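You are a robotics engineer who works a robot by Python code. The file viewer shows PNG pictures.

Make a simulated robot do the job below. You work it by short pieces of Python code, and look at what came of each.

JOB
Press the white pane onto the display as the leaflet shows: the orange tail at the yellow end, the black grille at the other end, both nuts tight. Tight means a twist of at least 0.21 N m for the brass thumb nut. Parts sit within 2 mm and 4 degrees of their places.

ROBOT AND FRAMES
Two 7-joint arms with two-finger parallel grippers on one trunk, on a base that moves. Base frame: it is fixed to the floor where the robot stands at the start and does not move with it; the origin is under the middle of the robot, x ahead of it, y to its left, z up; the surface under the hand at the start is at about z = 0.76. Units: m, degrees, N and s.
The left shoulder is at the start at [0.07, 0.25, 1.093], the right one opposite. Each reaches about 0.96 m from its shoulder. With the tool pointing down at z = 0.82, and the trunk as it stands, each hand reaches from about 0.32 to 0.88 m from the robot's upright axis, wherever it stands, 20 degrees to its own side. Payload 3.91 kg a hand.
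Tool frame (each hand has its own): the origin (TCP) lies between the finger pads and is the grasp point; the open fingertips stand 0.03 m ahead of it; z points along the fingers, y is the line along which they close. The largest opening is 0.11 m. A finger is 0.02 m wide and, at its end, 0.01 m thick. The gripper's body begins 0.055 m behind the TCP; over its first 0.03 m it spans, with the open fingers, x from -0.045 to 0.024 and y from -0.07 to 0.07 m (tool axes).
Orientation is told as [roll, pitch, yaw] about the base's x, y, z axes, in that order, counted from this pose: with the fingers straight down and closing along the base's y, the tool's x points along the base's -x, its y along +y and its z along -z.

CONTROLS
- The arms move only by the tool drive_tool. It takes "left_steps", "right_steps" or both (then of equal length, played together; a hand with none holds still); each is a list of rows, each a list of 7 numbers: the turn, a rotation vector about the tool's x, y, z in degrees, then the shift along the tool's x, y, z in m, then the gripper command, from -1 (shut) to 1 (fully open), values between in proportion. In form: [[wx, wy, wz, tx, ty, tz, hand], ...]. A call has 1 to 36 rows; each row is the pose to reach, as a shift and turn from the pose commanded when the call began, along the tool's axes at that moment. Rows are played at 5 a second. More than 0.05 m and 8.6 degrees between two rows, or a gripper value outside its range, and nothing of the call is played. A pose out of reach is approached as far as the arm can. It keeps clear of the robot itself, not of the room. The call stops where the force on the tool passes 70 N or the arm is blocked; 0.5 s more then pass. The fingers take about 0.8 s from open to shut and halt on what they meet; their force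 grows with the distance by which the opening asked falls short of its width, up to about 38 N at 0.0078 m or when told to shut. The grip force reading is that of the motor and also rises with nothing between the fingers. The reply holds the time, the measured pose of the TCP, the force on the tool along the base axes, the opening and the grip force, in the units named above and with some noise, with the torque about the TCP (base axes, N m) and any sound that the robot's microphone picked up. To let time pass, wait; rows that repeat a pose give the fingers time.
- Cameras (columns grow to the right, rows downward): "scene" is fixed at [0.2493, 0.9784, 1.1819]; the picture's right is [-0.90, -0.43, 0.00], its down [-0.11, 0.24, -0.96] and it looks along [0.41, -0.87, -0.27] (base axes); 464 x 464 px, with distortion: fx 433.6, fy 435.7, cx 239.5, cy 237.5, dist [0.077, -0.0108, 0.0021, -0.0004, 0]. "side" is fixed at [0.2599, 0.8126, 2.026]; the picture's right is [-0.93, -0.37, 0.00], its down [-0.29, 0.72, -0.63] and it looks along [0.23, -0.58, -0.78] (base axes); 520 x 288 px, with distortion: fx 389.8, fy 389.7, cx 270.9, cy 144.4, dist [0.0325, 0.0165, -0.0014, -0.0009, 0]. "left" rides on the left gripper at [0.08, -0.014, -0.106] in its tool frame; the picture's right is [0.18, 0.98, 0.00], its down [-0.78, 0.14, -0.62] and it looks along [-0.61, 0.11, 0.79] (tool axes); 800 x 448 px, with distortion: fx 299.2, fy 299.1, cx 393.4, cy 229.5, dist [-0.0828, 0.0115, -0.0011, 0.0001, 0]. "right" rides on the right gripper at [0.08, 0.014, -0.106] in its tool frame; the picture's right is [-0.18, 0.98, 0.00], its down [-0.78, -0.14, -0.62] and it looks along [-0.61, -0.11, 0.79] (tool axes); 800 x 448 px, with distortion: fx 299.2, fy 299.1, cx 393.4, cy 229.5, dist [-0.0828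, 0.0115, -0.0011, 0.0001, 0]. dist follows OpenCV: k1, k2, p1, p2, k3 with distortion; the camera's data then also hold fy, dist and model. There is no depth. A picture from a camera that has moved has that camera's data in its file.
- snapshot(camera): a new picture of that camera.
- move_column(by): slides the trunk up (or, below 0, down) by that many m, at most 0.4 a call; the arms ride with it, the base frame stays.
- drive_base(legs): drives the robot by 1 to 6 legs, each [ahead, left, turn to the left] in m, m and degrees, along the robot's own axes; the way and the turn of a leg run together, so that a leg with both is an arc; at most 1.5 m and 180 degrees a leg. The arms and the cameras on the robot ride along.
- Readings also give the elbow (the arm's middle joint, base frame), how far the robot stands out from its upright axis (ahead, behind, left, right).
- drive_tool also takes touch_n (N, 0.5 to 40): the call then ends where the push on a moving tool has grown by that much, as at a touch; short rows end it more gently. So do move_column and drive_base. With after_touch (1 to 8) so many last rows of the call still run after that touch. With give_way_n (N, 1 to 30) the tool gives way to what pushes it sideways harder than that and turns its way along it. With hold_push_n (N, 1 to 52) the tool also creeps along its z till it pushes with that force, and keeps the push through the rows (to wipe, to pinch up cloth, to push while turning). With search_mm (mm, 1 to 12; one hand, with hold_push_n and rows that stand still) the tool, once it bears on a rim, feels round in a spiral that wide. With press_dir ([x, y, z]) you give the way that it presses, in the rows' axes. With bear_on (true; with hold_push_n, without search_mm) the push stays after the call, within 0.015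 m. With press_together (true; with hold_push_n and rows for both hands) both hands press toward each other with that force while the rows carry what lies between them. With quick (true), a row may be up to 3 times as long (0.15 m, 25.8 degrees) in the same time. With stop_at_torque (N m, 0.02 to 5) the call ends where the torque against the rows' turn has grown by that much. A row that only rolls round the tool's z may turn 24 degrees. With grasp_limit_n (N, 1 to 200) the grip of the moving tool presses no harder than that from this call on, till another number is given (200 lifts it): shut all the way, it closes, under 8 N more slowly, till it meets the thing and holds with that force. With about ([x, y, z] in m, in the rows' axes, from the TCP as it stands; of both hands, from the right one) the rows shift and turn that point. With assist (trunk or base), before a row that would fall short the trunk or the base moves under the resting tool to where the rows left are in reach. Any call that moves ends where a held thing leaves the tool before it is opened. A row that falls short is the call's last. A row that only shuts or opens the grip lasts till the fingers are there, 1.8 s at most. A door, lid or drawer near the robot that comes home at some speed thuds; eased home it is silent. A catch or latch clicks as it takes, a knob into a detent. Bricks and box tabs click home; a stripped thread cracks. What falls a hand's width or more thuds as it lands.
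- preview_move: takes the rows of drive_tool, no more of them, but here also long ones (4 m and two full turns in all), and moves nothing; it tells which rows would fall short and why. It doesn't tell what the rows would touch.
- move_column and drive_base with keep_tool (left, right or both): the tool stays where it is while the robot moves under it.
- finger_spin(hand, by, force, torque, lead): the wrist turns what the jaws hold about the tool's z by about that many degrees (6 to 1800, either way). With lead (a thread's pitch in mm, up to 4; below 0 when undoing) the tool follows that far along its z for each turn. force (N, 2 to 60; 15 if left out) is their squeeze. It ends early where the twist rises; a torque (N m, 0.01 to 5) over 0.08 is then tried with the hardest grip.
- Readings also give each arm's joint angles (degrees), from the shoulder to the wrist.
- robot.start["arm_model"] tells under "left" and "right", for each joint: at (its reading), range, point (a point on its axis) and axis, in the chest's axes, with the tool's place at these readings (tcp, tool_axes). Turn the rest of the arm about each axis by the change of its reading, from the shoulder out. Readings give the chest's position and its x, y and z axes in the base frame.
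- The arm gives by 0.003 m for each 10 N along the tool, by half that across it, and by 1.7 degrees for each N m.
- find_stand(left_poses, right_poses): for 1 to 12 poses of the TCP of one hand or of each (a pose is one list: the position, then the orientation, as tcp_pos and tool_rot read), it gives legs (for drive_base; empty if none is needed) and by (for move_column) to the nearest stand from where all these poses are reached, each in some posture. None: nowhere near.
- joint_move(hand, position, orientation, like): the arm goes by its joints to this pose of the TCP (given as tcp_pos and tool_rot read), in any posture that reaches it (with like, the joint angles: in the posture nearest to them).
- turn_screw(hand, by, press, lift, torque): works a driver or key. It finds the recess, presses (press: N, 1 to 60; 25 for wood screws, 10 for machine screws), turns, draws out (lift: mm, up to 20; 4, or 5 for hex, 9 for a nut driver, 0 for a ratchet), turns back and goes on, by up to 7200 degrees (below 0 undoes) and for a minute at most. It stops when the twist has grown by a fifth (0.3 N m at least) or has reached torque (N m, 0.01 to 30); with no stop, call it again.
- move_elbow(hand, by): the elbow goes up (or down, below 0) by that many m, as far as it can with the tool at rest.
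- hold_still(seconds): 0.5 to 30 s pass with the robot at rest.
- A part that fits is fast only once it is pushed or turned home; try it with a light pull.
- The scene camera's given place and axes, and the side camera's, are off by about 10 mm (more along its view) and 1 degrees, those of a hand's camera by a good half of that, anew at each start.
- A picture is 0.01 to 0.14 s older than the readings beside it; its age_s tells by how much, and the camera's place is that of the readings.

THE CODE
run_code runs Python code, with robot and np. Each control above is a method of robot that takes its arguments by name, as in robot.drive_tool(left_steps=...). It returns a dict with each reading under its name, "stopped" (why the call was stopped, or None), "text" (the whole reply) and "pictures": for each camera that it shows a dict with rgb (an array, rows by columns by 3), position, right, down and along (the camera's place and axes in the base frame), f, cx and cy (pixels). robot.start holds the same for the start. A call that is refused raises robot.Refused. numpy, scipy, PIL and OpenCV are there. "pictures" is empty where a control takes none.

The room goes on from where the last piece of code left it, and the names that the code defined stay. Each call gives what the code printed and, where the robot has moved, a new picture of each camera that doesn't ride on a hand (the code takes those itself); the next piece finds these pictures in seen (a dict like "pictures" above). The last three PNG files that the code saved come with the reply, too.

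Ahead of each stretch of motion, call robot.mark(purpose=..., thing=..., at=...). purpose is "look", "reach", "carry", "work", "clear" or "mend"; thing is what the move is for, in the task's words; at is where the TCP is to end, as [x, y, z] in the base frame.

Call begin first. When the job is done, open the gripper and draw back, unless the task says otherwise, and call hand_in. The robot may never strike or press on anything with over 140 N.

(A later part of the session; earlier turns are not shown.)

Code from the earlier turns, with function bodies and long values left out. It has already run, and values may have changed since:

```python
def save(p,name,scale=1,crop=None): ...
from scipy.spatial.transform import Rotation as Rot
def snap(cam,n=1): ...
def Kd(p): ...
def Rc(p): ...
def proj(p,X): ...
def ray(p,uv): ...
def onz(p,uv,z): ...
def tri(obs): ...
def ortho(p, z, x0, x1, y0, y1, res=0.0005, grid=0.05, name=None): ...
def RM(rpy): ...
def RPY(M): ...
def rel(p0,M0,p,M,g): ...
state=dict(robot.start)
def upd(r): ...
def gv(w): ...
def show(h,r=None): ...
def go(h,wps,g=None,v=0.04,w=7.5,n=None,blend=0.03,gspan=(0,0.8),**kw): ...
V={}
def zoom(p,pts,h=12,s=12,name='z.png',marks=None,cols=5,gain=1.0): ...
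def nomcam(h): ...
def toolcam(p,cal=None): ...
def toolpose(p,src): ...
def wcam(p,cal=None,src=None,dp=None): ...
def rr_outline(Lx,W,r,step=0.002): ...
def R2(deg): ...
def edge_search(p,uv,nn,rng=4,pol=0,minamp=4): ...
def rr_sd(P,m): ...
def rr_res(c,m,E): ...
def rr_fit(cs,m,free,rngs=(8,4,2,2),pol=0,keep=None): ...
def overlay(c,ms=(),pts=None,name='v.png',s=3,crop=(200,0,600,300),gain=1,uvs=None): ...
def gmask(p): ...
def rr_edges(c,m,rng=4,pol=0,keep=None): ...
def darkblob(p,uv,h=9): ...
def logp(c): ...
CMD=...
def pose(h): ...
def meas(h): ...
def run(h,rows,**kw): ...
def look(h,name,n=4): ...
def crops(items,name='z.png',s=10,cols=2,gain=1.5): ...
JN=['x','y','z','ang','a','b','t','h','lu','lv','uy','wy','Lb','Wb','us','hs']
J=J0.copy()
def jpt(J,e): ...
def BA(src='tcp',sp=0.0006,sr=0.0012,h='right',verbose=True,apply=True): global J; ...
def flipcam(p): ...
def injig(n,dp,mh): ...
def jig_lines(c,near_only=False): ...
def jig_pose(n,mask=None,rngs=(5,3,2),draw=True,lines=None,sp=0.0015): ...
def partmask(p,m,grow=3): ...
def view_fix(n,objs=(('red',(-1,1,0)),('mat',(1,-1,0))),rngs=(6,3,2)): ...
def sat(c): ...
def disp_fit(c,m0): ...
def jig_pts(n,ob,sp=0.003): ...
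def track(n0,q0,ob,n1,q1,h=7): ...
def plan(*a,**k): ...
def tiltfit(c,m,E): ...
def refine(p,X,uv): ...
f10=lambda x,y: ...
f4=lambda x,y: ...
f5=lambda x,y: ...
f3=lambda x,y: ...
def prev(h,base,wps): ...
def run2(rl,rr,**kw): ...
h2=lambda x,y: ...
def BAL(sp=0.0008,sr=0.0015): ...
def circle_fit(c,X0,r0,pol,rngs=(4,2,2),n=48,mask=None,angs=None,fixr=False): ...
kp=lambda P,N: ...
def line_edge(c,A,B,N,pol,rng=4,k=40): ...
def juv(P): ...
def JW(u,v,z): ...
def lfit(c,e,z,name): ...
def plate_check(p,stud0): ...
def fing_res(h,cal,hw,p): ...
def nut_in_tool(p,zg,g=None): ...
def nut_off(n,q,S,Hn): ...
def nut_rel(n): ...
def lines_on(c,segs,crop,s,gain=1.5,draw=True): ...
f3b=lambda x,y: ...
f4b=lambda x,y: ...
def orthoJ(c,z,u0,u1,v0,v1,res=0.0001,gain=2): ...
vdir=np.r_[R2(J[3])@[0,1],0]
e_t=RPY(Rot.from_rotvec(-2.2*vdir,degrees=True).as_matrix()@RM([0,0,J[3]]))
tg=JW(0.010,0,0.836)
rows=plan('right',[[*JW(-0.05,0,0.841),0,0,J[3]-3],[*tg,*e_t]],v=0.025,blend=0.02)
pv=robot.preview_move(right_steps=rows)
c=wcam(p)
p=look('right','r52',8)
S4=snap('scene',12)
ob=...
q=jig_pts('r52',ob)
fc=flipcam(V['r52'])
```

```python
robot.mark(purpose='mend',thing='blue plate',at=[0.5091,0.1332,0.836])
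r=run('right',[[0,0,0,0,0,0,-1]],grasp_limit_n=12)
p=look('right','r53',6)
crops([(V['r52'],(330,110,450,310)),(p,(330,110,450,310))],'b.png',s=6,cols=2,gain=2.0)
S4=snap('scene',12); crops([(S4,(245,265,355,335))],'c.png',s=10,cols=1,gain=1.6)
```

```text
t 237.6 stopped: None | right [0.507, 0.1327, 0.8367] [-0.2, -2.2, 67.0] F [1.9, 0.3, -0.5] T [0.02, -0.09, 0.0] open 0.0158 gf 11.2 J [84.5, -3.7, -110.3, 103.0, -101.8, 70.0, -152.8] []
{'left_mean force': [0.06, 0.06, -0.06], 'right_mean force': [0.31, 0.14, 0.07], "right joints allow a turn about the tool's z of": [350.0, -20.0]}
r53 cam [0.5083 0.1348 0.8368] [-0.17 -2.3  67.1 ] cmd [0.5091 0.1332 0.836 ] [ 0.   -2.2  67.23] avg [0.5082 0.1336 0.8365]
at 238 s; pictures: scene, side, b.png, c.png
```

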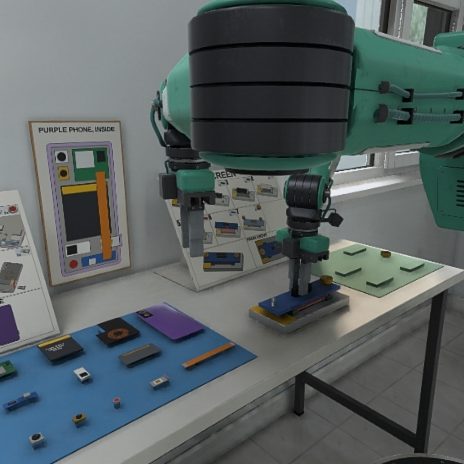

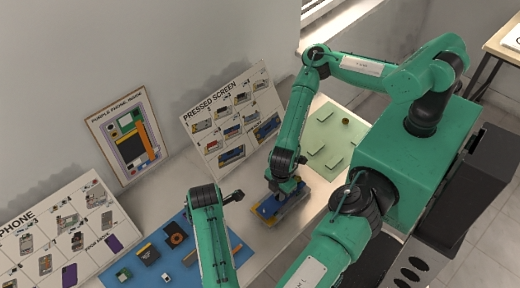

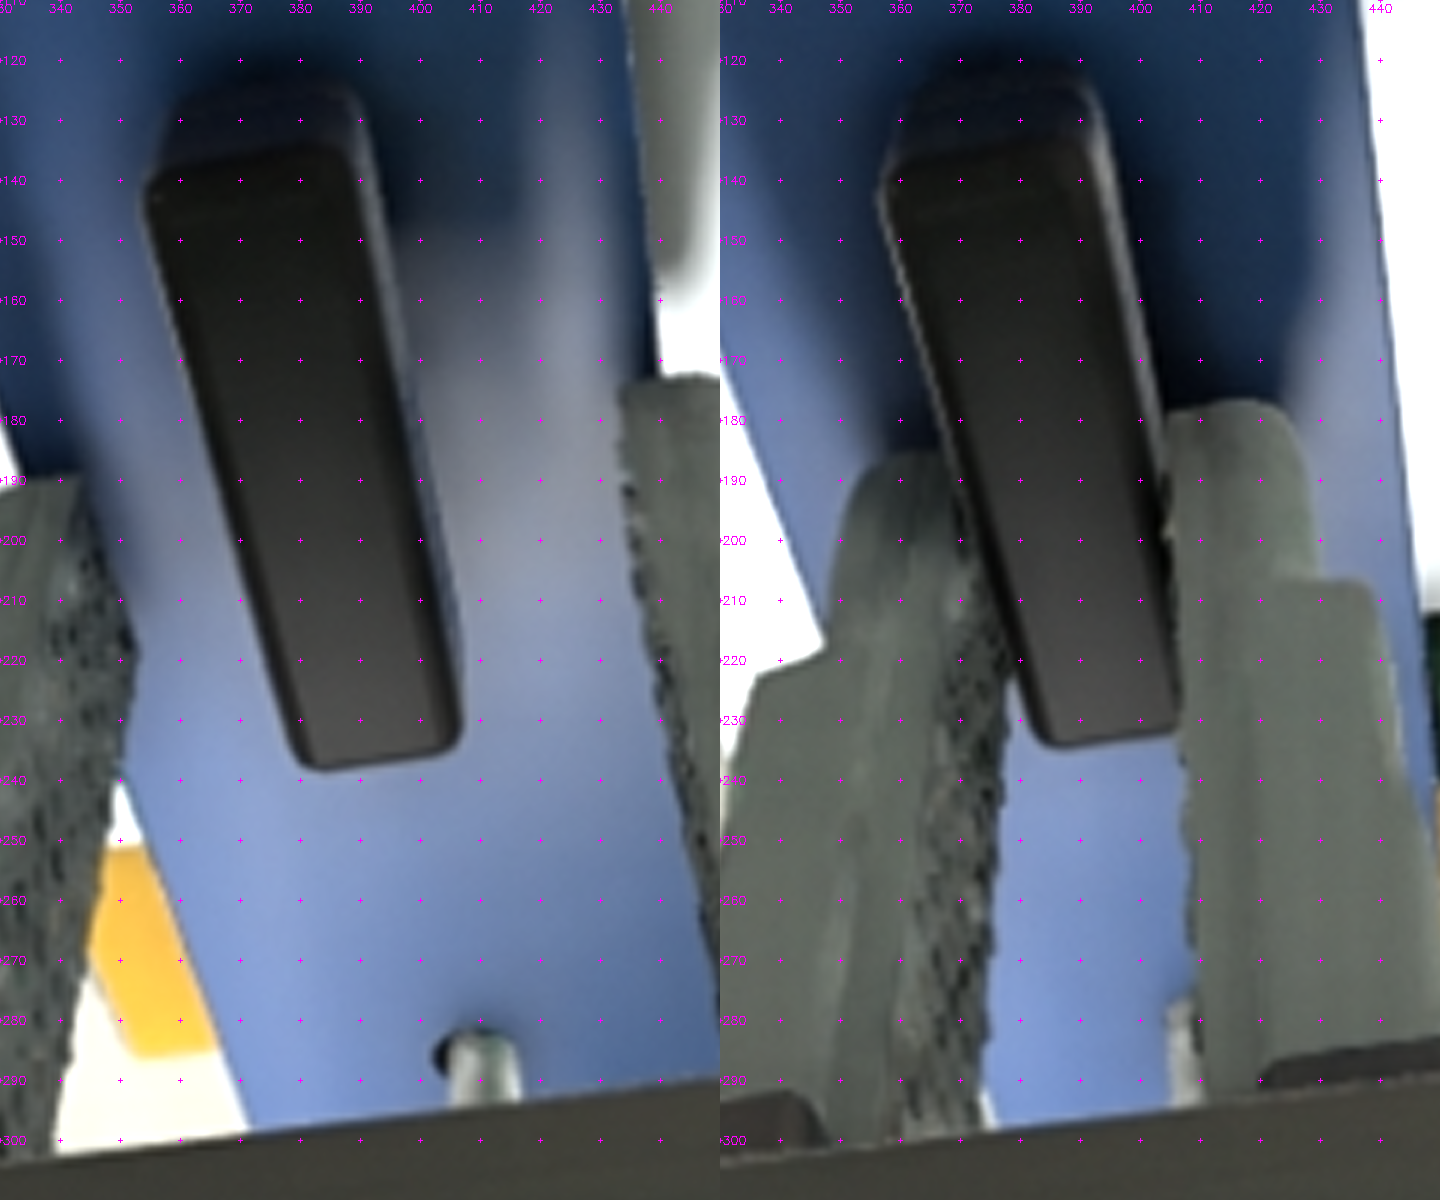

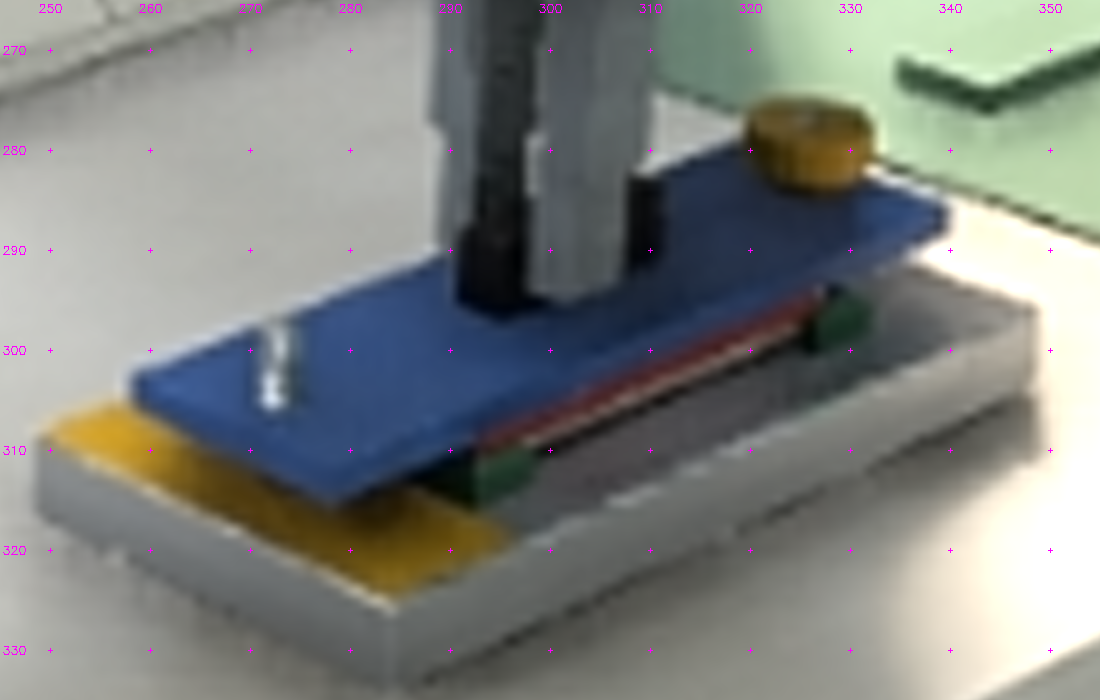

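```python
S_flat=S4
robot.mark(purpose='clear',thing='blue plate',at=[0.5091,0.1332,0.836])
r=run('right',[[0,0,0,0,0,0,gv(0.044)]],grasp_limit_n=22)
NB=np.array([0.3862,-0.3375])
rows=plan('right',[[0.5091,0.1332,0.895,0,0,66],[0.43,-0.17,0.895,0,0,22],[NB[0],NB[1],0.86,0,0,2],[NB[0],NB[1],0.825,0,0,0]],g=gv(0.044))
print(len(rows)); pr=robot.preview_move(right_steps=rows); print(pr['text'][:600])
```

```text
t 238.2 stopped: None | right [0.5082, 0.1333, 0.8356] [-0.2, -2.2, 67.0] F [0.7, 0.1, -0.1] T [0.01, 0.01, -0.02] open 0.0437 gf 0.1 J [84.5, -3.7, -110.3, 103.1, -101.7, 70.0, -152.7] []
{'left_mean force': [0.25, 0.23, -0.18], 'right_mean force': [1.05, -0.25, 0.04], "right joints allow a turn about the tool's z of": [350.0, -20.0]}
17
every row is in reach
at 238 s; pictures: scene, side
```

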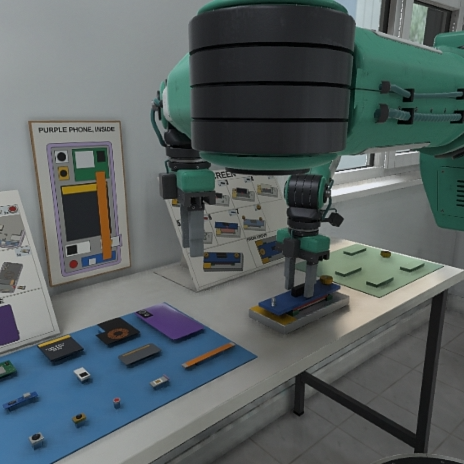

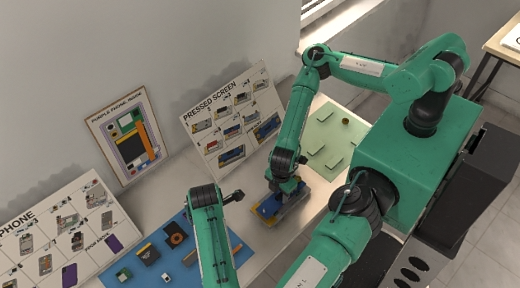

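```python
p0,e0=pose('right'); M0=RM(e0)
W=np.array([p0+M0@np.array(a[3:6]) for a in rows]); print(W[:4].round(4),W[-3:].round(4))
assert W[0][2]>0.86 and np.linalg.norm(W[0][:2]-p0[:2])<0.005
robot.mark(purpose='reach',thing='second brass thumb nut',at=[float(NB[0]),float(NB[1]),0.7965])
r=run('right',rows)
p=look('right','r54',6); save(p,'a.png',2)
crops([(p,(320,110,460,250))],'b.png',s=7,cols=1,gain=1.4)
S4=snap('scene',12); crops([(S4,(245,265,355,335))],'c.png',s=10,cols=1,gain=1.6)
```

```text
[[0.5091 0.1332 0.8486]
 [0.5089 0.1325 0.8737]
 [0.5021 0.1064 0.8949]
 [0.4926 0.0699 0.895 ]] [[ 0.3887 -0.3278  0.859 ]
 [ 0.3862 -0.3375  0.8376]
 [ 0.3862 -0.3375  0.825 ]]
Traceback (most recent call last):
  File "code90", line 4, in <module>
    assert W[0][2]>0.86 and np.linalg.norm(W[0][:2]-p0[:2])<0.005
           ^^^^^^^^^^^^^^^^^^^^^^^^^^^^^^^^^^^^^^^^^^^^^^^^^^^^^^
AssertionError
at 238 s; pictures: none, as the robot has not moved
```

```python
robot.mark(purpose='reach',thing='second brass thumb nut',at=[float(NB[0]),float(NB[1]),0.7965])
r=run('right',rows)
p=look('right','r54',6); save(p,'a.png',2)
crops([(p,(320,110,460,250))],'b.png',s=7,cols=1,gain=1.4)
S4=snap('scene',12); crops([(S4,(245,265,355,335))],'c.png',s=10,cols=1,gain=1.6)
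```

```text
t 242.6 stopped: None | right [0.3846, -0.3379, 0.8247] [0.2, -0.1, 0.2] F [-0.1, 0.4, 0.7] T [-0.01, 0.0, 0.05] open 0.0437 gf 0.1 J [89.3, 73.3, -122.7, 129.2, -112.8, 64.6, -134.6] []
{"right joints allow a turn about the tool's z of": [310.0, -40.0]}
r54 cam [ 0.3854 -0.3374  0.824 ] [ 0.17 -0.17  0.24] cmd [ 0.3862 -0.3375  0.825 ] [-0.  0. -0.] avg [ 0.3854 -0.3376  0.8246]
at 243 s; pictures: scene, side, a.png, b.png, c.png
```

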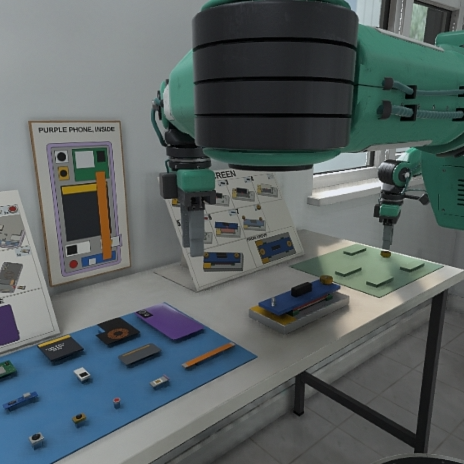

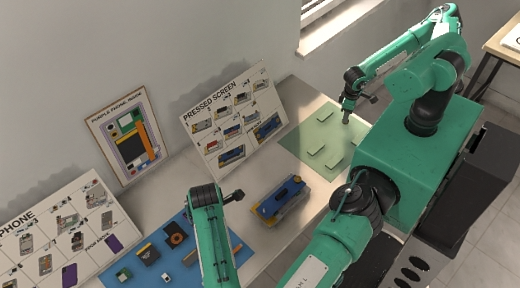

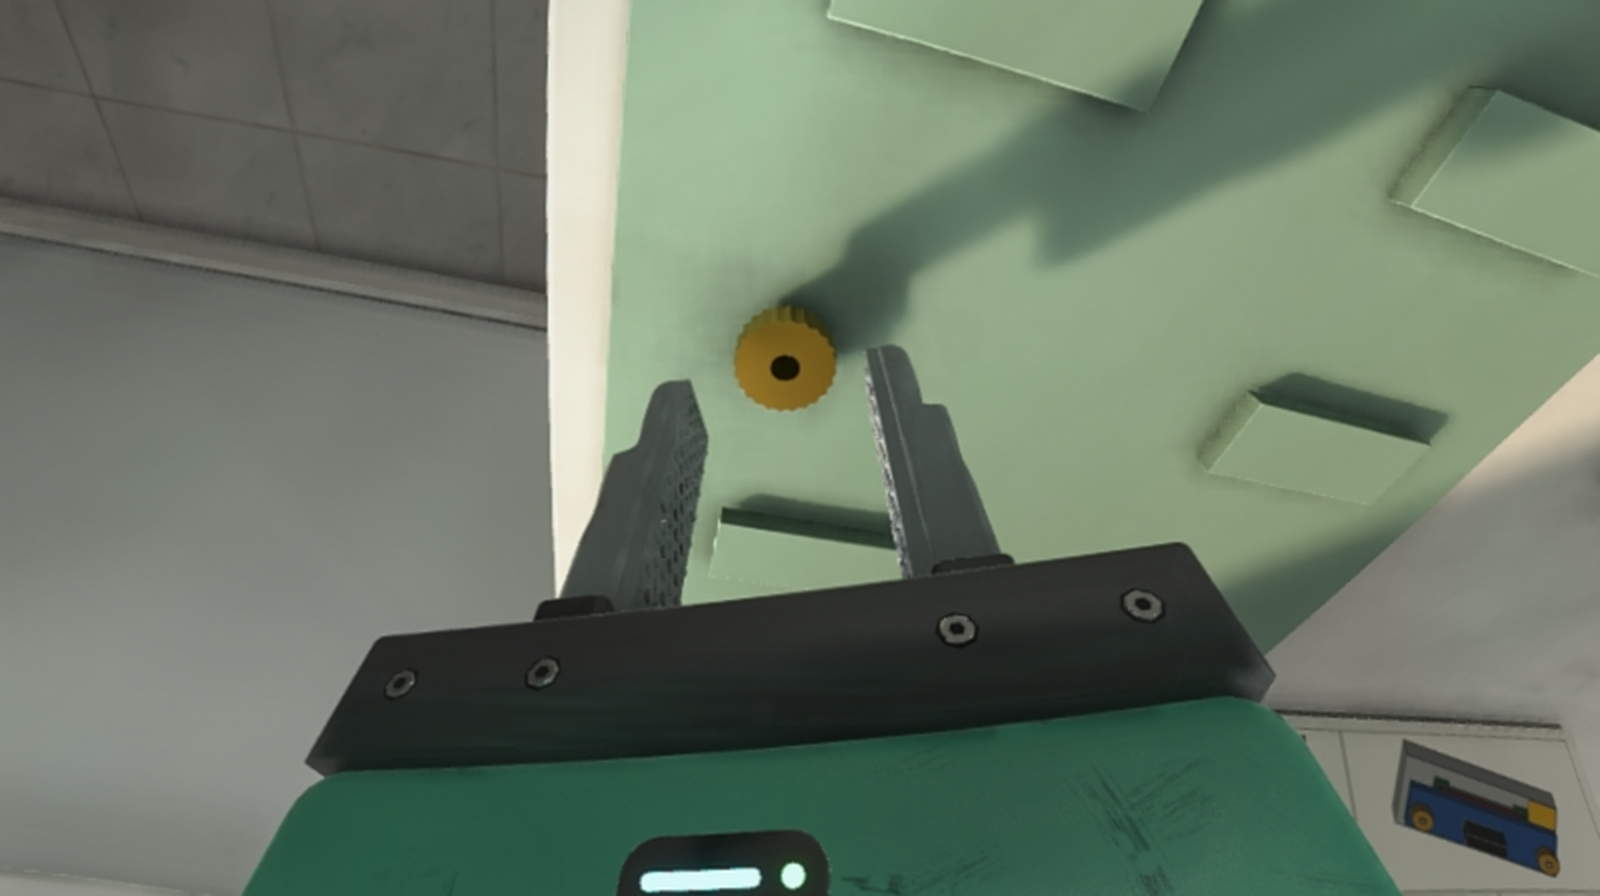

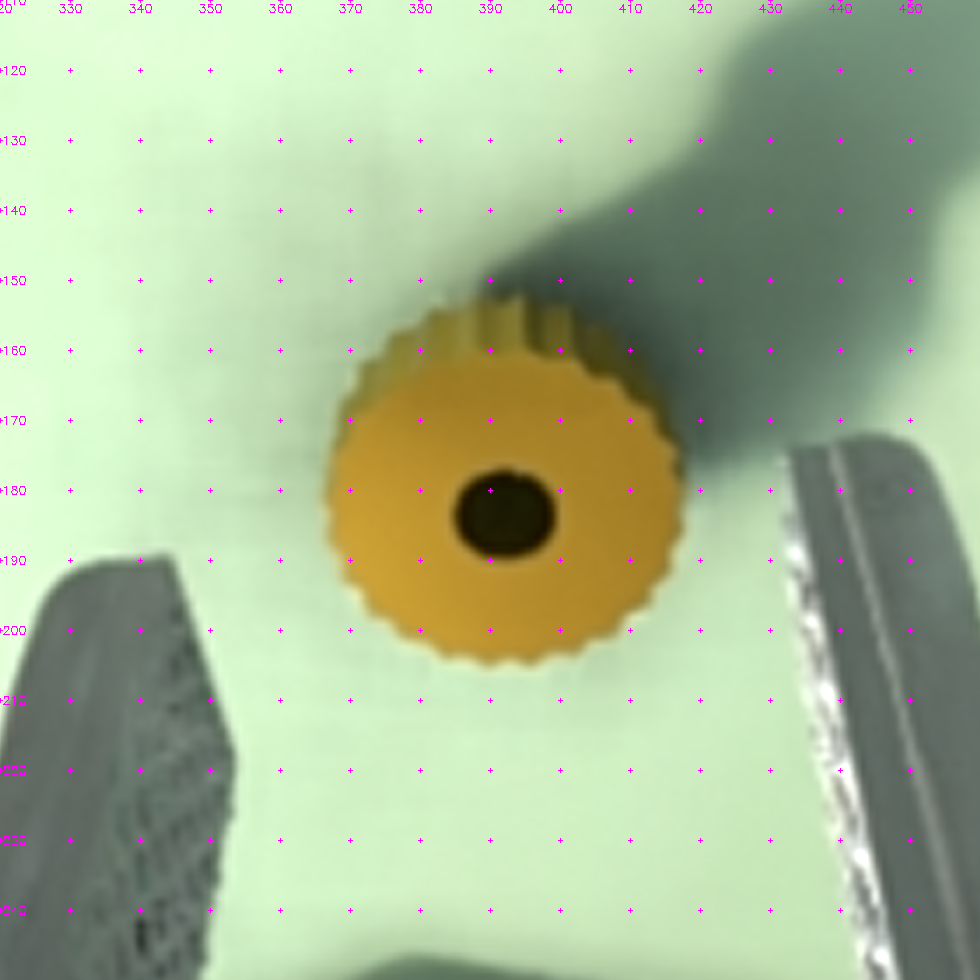

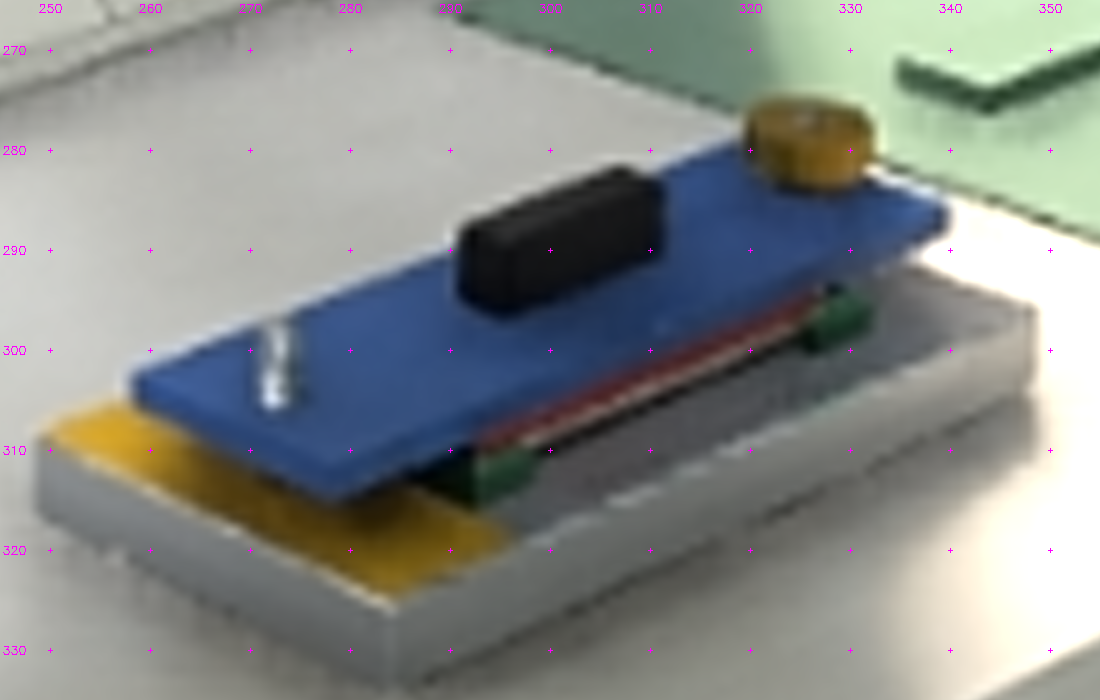

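```python
p=V['r54']; zg=0.7777-p['tcp'][2]
H=nut_in_tool(p,zg)
fc=flipcam(p)
O,ro,e2=circle_fit(fc,H,0.0146,(1,1,0),angs=np.linspace(100,260,60)); print(O,ro)
t,M=toolpose(p,'tcp'); Nw=t+M@np.array([H[0],-H[1],-H[2]]); print(Nw, p['rot'])
```

```text
circle [-0.00097 -0.00038  0.00416] 48
nut top in tool [-0.001  -0.0004 -0.0469] uv [[392.1 183.6]]
circle [-0.00078 -0.00039  0.01468] 60
[-0.00077886 -0.00039294 -0.04686746] 0.014678518559170295
[ 0.38644038 -0.33712978  0.77770255] [ 0.12497504 -0.09152763  0.14670849]
at 243 s; pictures: v.png
```

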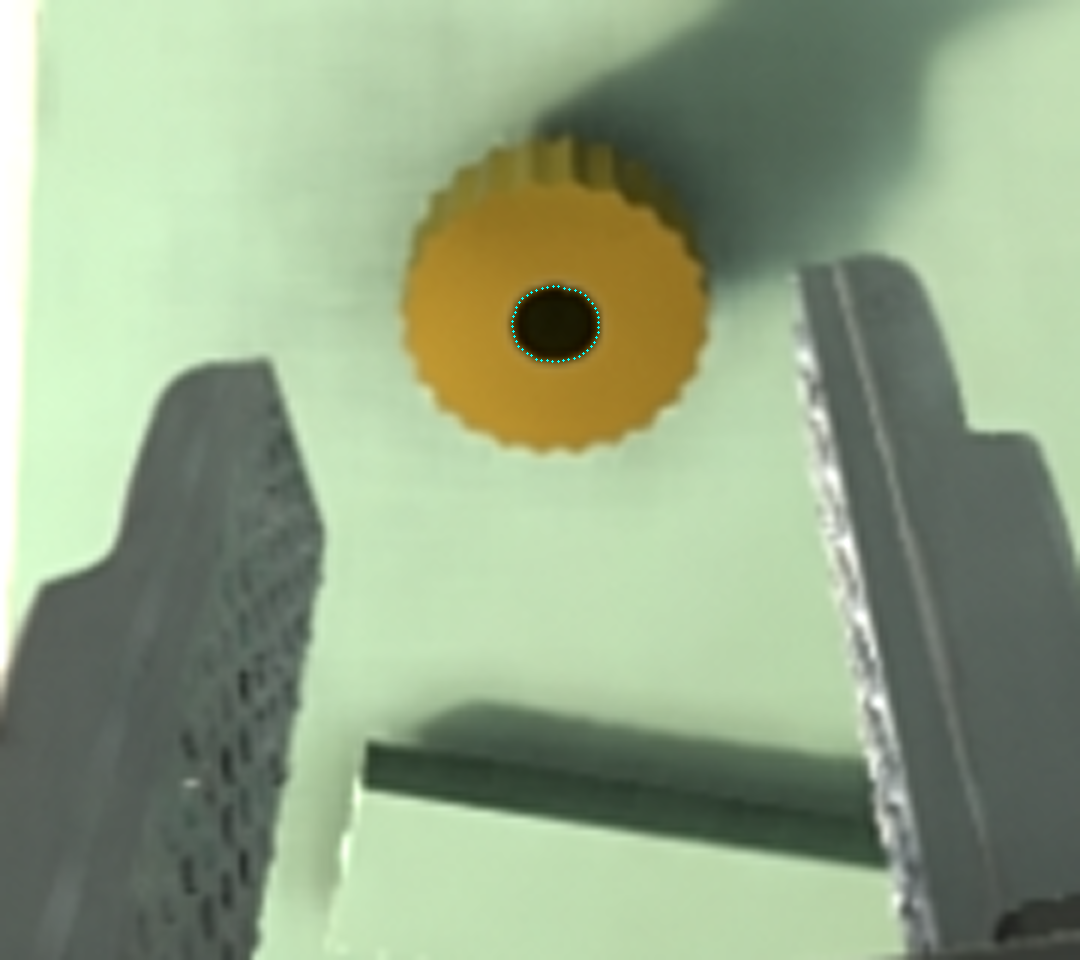

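```python
r=go('right',[[0.3868,-0.3372,0.7968,0,0,0]],v=0.012)
p=look('right','r55',6); zg=0.7777-p['tcp'][2]
H=nut_in_tool(p,zg)
fc=flipcam(p)
O,ro,e2=circle_fit(fc,H,0.0146,(1,1,0),angs=np.linspace(100,260,60)); print(O,ro)
```

```text
t 244.0 stopped: None | right [0.3863, -0.3368, 0.7956] [0.2, -0.1, 0.2] F [0.4, -0.2, -0.5] T [0.01, -0.01, -0.01] open 0.0437 gf 0.0 J [85.7, 71.0, -123.4, 126.5, -115.7, 61.4, -133.2] []
{"right joints allow a turn about the tool's z of": [310.0, -40.0]}
r55 cam [ 0.3873 -0.337   0.7964] [ 0.16 -0.12  0.28] cmd [ 0.3868 -0.3372  0.7968] [0. 0. 0.] avg [ 0.3868 -0.337   0.7963]
circle [ 0.00055 -0.00009  0.00419] 48
nut top in tool [ 0.0005 -0.0001 -0.0186] uv [[390.7 209. ]]
circle [ 0.00068 -0.00009  0.01475] 60
[ 0.000678   -0.00008626 -0.01857683] 0.01475037750862249
at 244 s; pictures: scene, side, v.png
```

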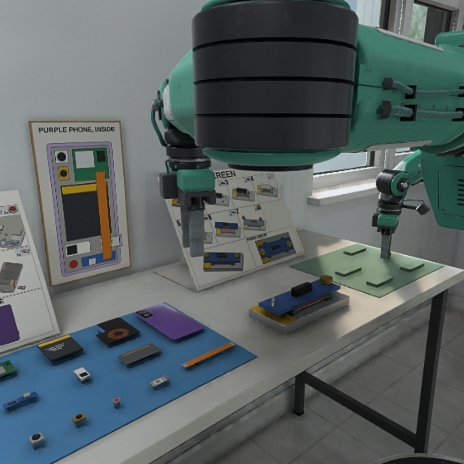

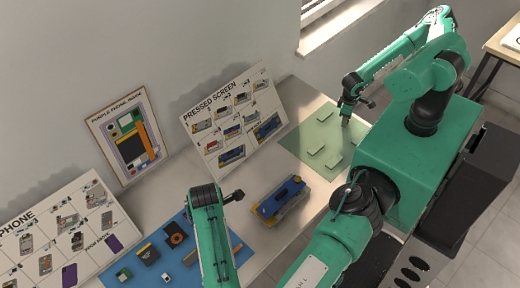

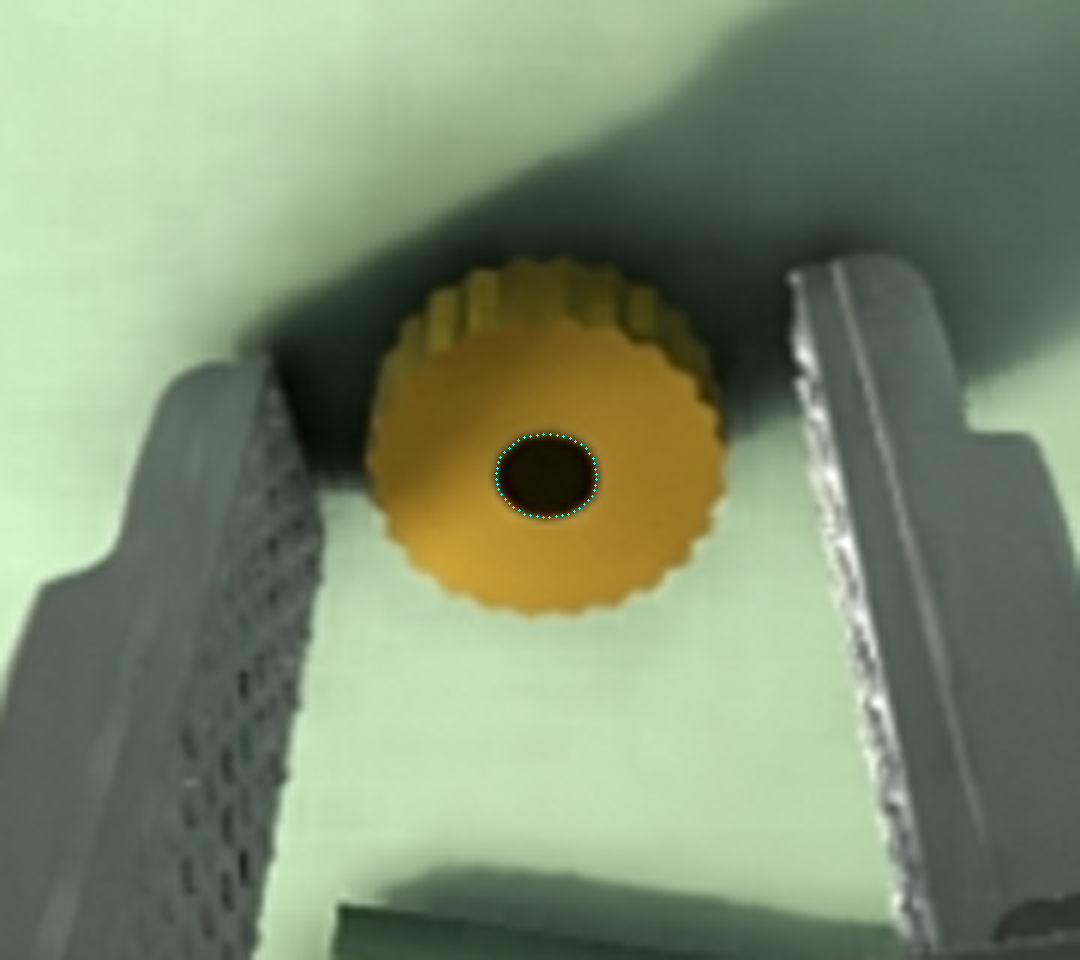

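```python
r=run('right',[[0,0,0,0,0,0,-1]],grasp_limit_n=22)
p=look('right','r56',4); H=nut_in_tool(p,-0.019)
SB=JW(0.0882,0,0.8153); print(SB)
rows=plan('right',[[0.3868,-0.3372,0.86,0,0,0],[0.44,-0.15,0.895,0,0,26],[SB[0],SB[1],0.895,0,0,67.23],[SB[0],SB[1],0.878,0,0,67.23]])
pr=robot.preview_move(right_steps=rows); print(len(rows),pr['text'][:300])
p0,e0=pose('right'); M0=RM(e0)
W=np.array([p0+M0@np.array(a[3:6]) for a in rows]); print(W.round(4))
if 'every row is in reach' in pr['text'] and 0.025<state['right_opening']<0.031:
    robot.mark(purpose='carry',thing='second brass thumb nut',at=[float(SB[0]),float(SB[1]),0.838])
    r=run('right',rows)
    p=look('right','r57',8); save(p,'a.png',2)
    crops([(p,(290,60,490,260))],'b.png',s=6,cols=1,gain=1.4)
```

```text
t 245.3 stopped: None | right [0.3872, -0.3384, 0.7957] [0.2, 0.2, -0.1] F [-0.2, -0.7, 0.2] T [0.0, -0.01, -0.01] open 0.0289 gf 22.2 J [85.6, 70.8, -123.2, 126.4, -115.4, 61.7, -132.9] []
{'left_mean force': [-0.03, 0.04, 0.04], 'right_mean force': [-0.02, -0.04, 0.01], "right joints allow a turn about the tool's z of": [310.0, -40.0]}
r56 cam [ 0.3878 -0.3371  0.796 ] [ 0.27  0.11 -0.13] cmd [ 0.3868 -0.3372  0.7968] [0. 0. 0.] avg [ 0.3873 -0.3376  0.7962]
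circle [0.00025 0.00018 0.00424] 48
nut top in tool [ 0.0002  0.0002 -0.019 ] uv [[390.2 209.1]]
[0.53939617 0.20533196 0.8153    ]
18 every row is in reach
[[ 0.3868 -0.3372  0.81  ]
 [ 0.3869 -0.3368  0.8363]
 [ 0.3935 -0.3135  0.8642]
 [ 0.4041 -0.2762  0.8714]
 [ 0.4148 -0.2388  0.8784]
 [ 0.4254 -0.2013  0.8854]
 [ 0.4361 -0.1639  0.892 ]
 [ 0.4467 -0.1259  0.895 ]
 [ 0.4574 -0.0879  0.895 ]
 [ 0.468  -0.0498  0.895 ]
 [ 0.4787 -0.0118  0.895 ]
 [ 0.4893  0.0263  0.895 ]
 [ 0.5     0.0644  0.895 ]
 [ 0.5106  0.1024  0.895 ]
 [ 0.5213  0.1405  0.895 ]
 [ 0.5319  0.1785  0.895 ]
 [ 0.5388  0.2032  0.8905]
 [ 0.5394  0.2053  0.878 ]]
t 250.1 stopped: None | right [0.5386, 0.2055, 0.88] [0.0, -0.2, 67.1] F [0.6, -0.1, -0.2] T [0.02, 0.03, -0.01] open 0.0289 gf 22.2 J [86.9, -13.8, -104.9, 90.3, -93.5, 75.6, -157.6] []
{"right joints allow a turn about the tool's z of": [330.0, -10.0]}
r57 cam [0.539  0.2063 0.8791] [-0.11 -0.19 67.17] cmd [0.5394 0.2053 0.878 ] [ 0.    0.   67.23] avg [0.539  0.2057 0.879 ]
at 250 s; pictures: scene, side, v.png, a.png, b.png
```

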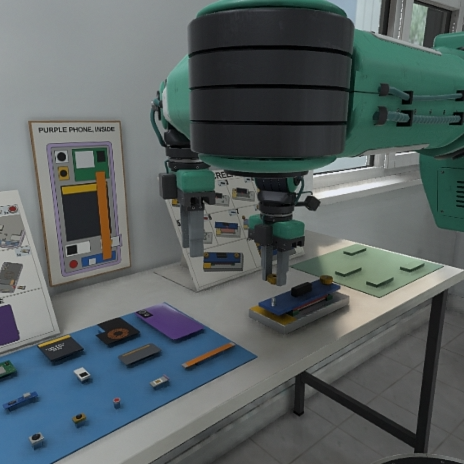

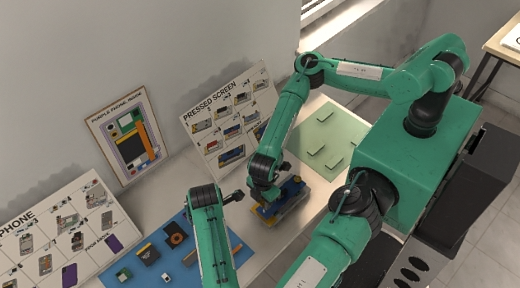

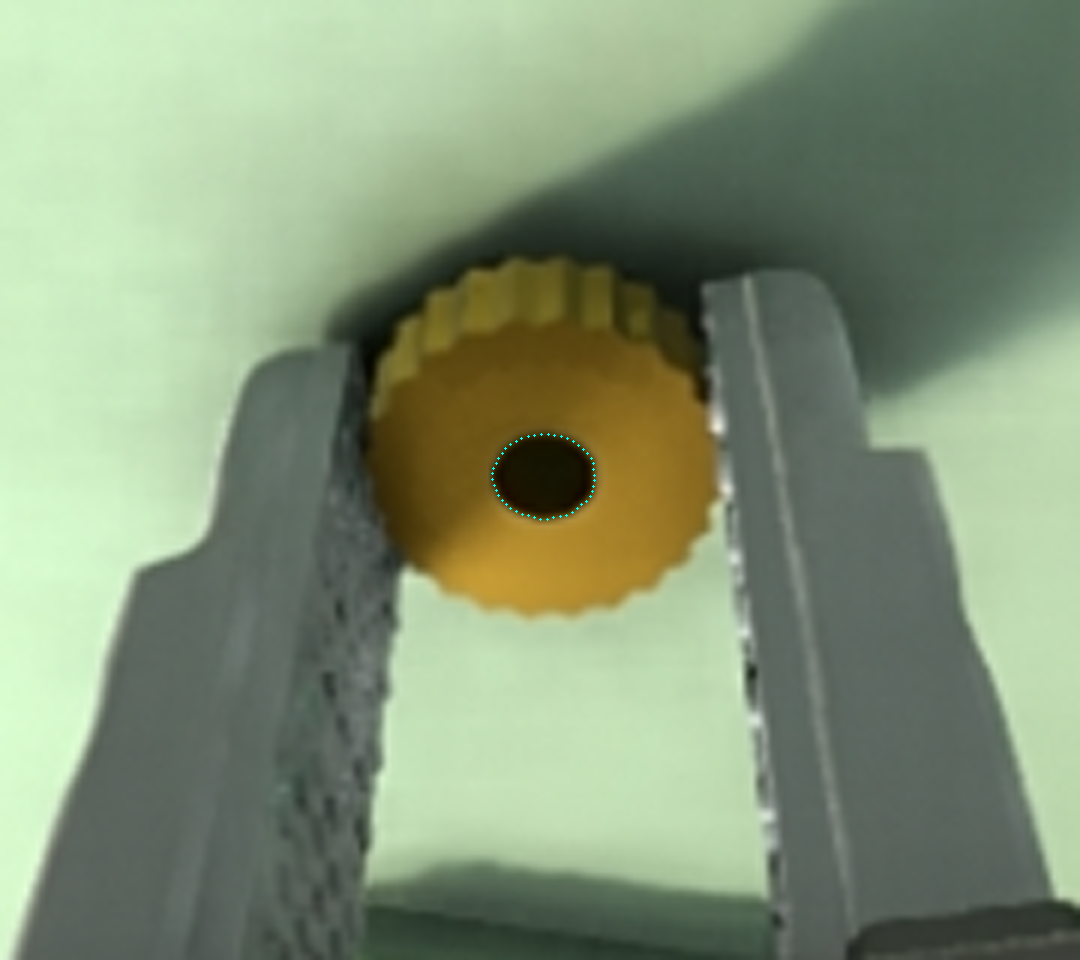

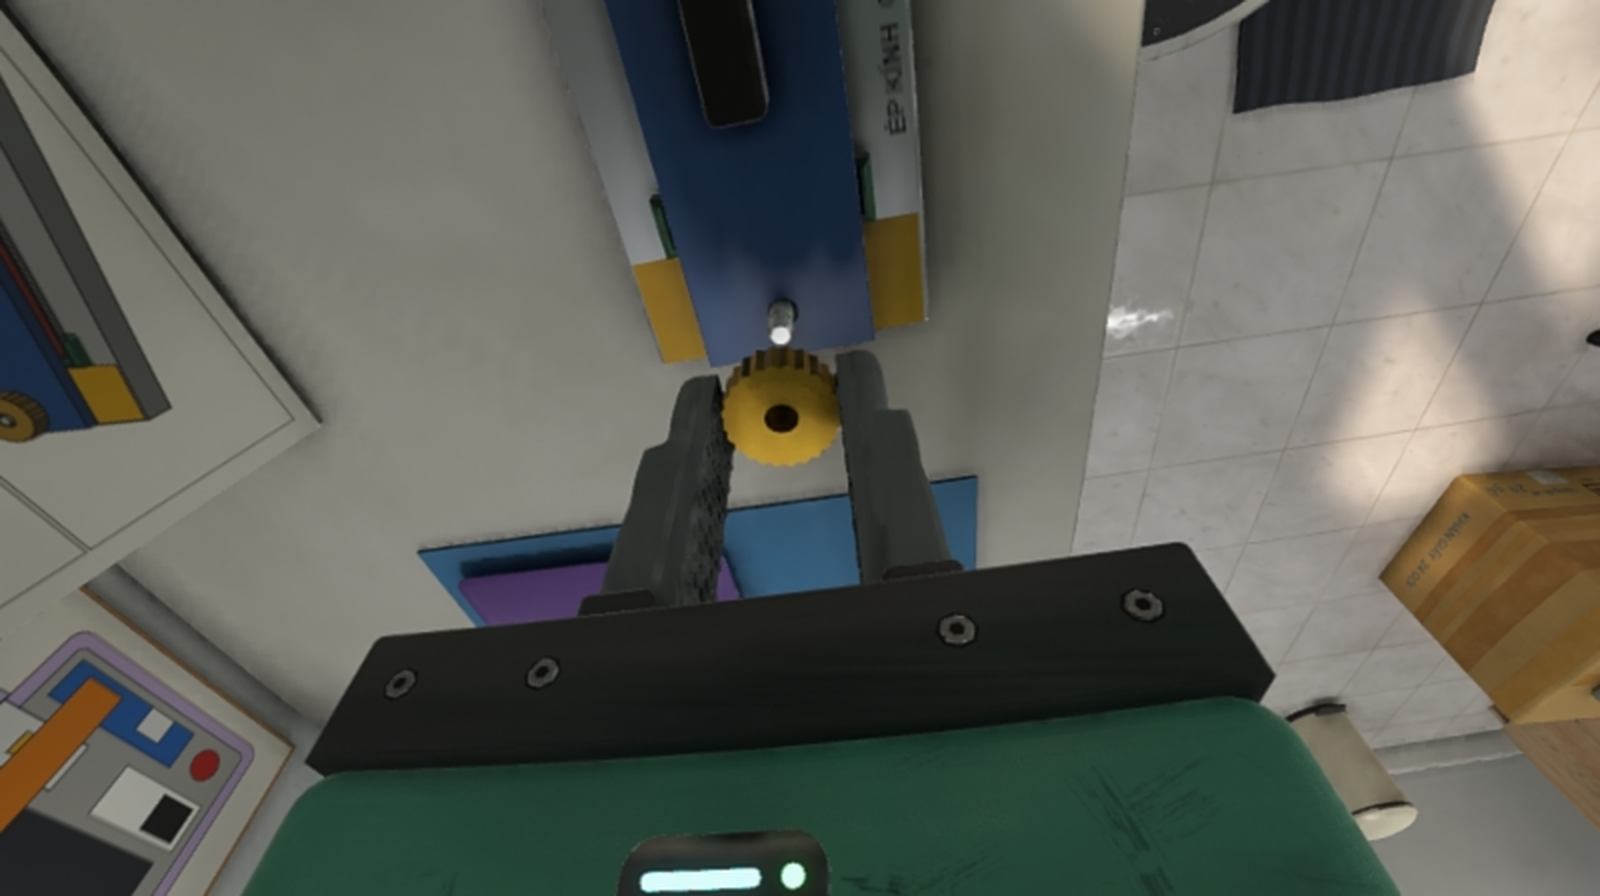

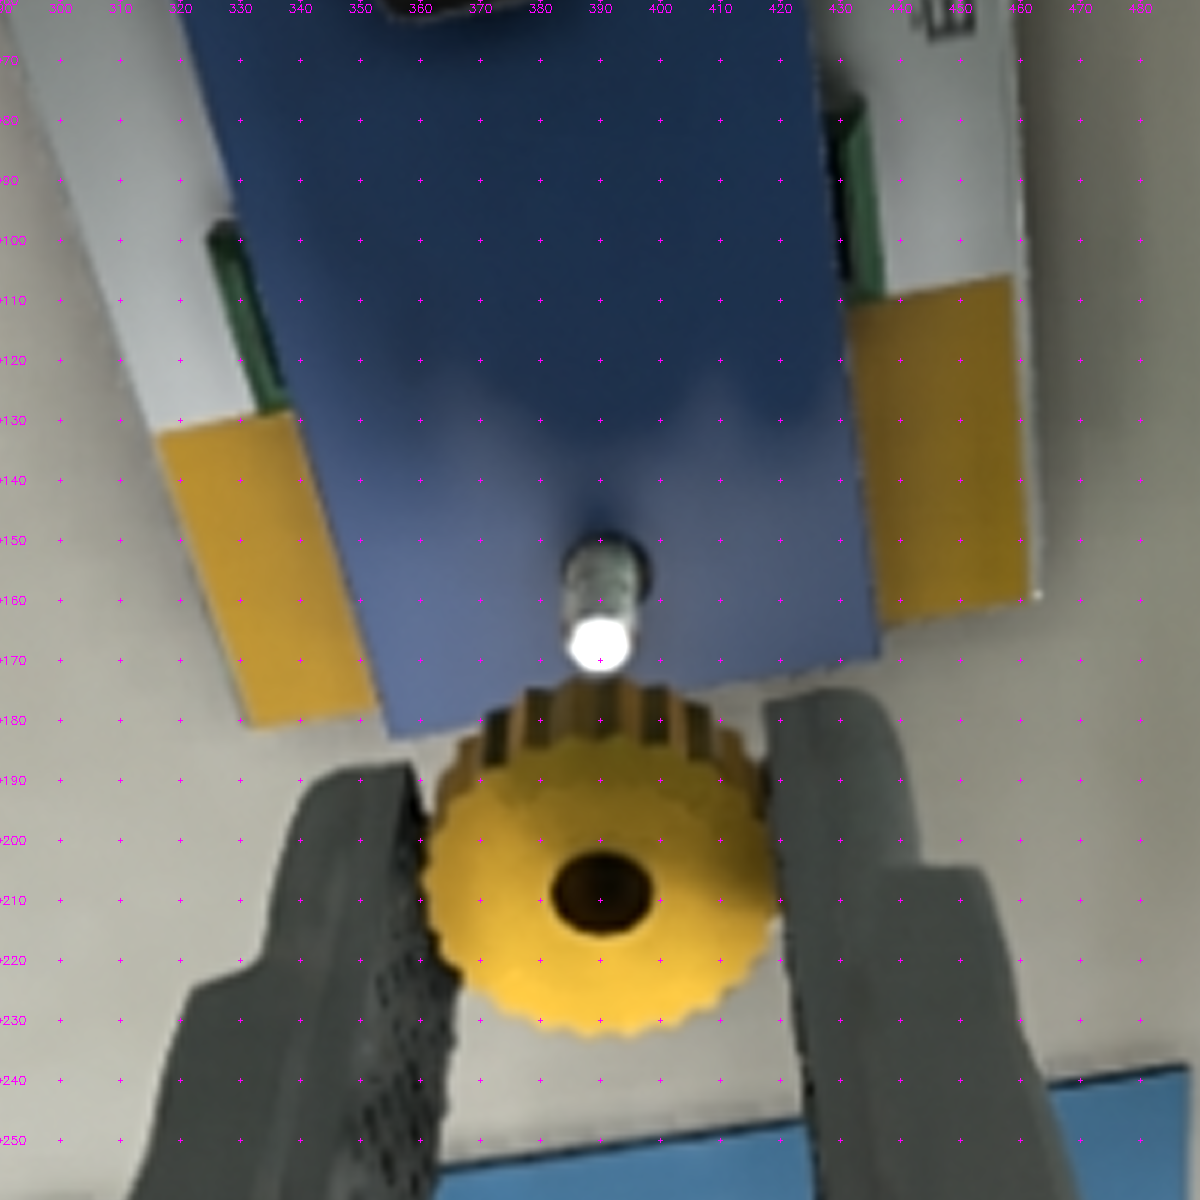

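```python
p=V['r57']; Hn=nut_in_tool(p,-0.0186)
fc=flipcam(p); zs=0.8153-p['tcp'][2]
print('stud in flip tool',onz(fc,[(390.0,167.3)],zs))
q=jig_pts('r57',[('us,0,hs',390.0,167.3),('a-lu,-b-t,h',324.3,98.7),('a-lu,b+t,h',434,78)])
nut_off('r57',q,SB,Hn)
```

```text
circle [0.00055 0.0001  0.00421] 48
nut top in tool [ 0.0005  0.0001 -0.0186] uv [[390.3 209. ]]
stud in flip tool [[ 0.00131959  0.00061051 -0.06373075]]
r57 cost 4.8 [-0.3   0.44  2.04] [ 0.01 -0.03  0.16] [0.5387 0.2062 0.8811]
[-0.2 -0.5 -0.2  0.8  0.4 -0.3]
nut bottom - stud top [-0.77  0.37 31.37] uv [0.04 0.85] [-0.06 -0.15 67.33]
at 250 s; pictures: v.png
```

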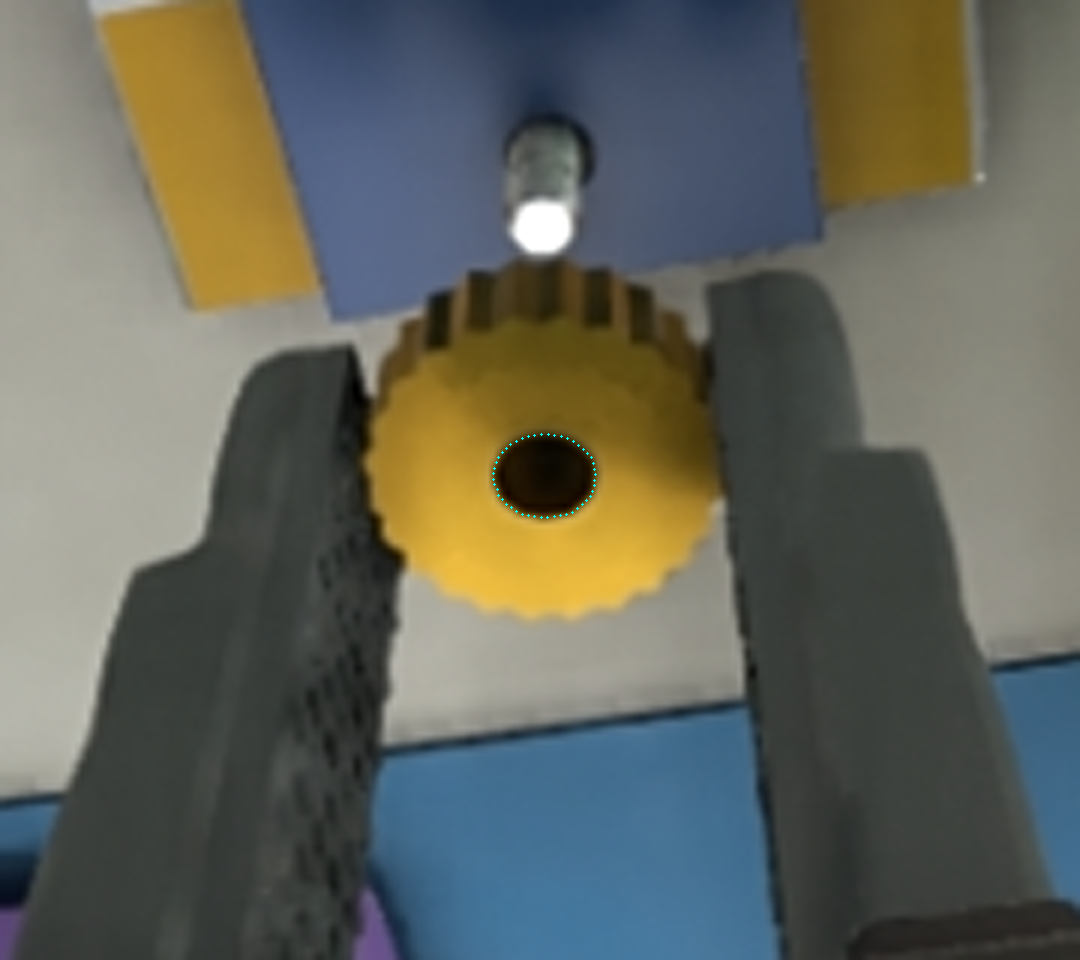

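```python
print(JN)
T=JW(0.0880,-0.0006,0.854)
r=go('right',[[*T,0,0,67.23]],v=0.012)
p=look('right','r58',8)
crops([(p,(280,60,490,230))],'b.png',s=6,cols=1,gain=1.4)
y0,yw,L=JN[10],JN[11],JN[12]
ob57=[('a-lu,-b-t,h',324.3,98.7),('a-lu,b+t,h',434,78),(f'{y0},-{yw},0',316,132.5),(f'{y0},{yw},0',458.5,105.7)]
q57=jig_pts('r57',ob57+[('us,0,hs',390.0,167.3)]); nut_off('r57',q57,SB,Hn)
q57b=jig_pts('r57',ob57); nut_off('r57',q57b,SB,Hn)
ob58=track('r57',q57b,ob57,'r58',q57b); print(ob58)
q58=jig_pts('r58',ob58); nut_off('r58',q58,SB,Hn)
```

```text
['x', 'y', 'z', 'ang', 'a', 'b', 't', 'h', 'lu', 'lv', 'uy', 'wy', 'Lb', 'Wb', 'us', 'hs']
t 251.6 stopped: None | right [0.5381, 0.2041, 0.8551] [-0.1, -0.2, 67.1] F [0.1, 0.4, 0.0] T [0.01, -0.02, 0.0] open 0.0289 gf 22.6 J [84.9, -14.1, -107.1, 89.1, -95.2, 73.8, -158.0] []
{"right joints allow a turn about the tool's z of": [350.0, -10.0]}
r58 cam [0.5388 0.2048 0.8543] [-0.01 -0.18 67.27] cmd [0.5399 0.2049 0.854 ] [ 0.    0.   67.23] avg [0.5389 0.2046 0.8545]
r57 cost 5.5 [-0.32  0.36  2.17] [-0.02 -0.03  0.12] [0.5387 0.2061 0.8812]
[-0.1  1.   0.4 -0.2 -0.2 -0.3  0.  -0.1 -0.2 -0.4]
nut bottom - stud top [-0.78  0.27 31.5 ] uv [-0.05  0.82] [-0.07 -0.13 67.29]
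r57 cost 4.5 [-0.35  0.43  2.52] [-0.06 -0.02  0.13] [0.5386 0.2062 0.8816]
[-0.   0.9  0.3 -0.3 -0.2 -0.4 -0.1 -0.2]
nut bottom - stud top [-0.82  0.32 31.85] uv [-0.03  0.88] [-0.08 -0.09 67.29]
[('a-lu,-b-t,h', 318.5144958496094, 111.4537582397461), ('a-lu,b+t,h', 441.979248046875, 88.68032836914062), ('uy,-wy,0', 310.1650695800781, 147.88113403320312), ('uy,wy,0', 468.4302062988281, 119.05673217773438)]
r58 cost 6.1 [0.65 0.15 1.23] [-0.09 -0.03  0.13] [0.5396 0.2047 0.8557]
[ 0.1  1.   0.3 -0.1 -0.3 -0.6 -0.1 -0.3]
nut bottom - stud top [ 0.12 -1.12  5.98] uv [-0.99 -0.54] [-0.1  -0.06 67.33]
at 252 s; pictures: scene, side, b.png
```

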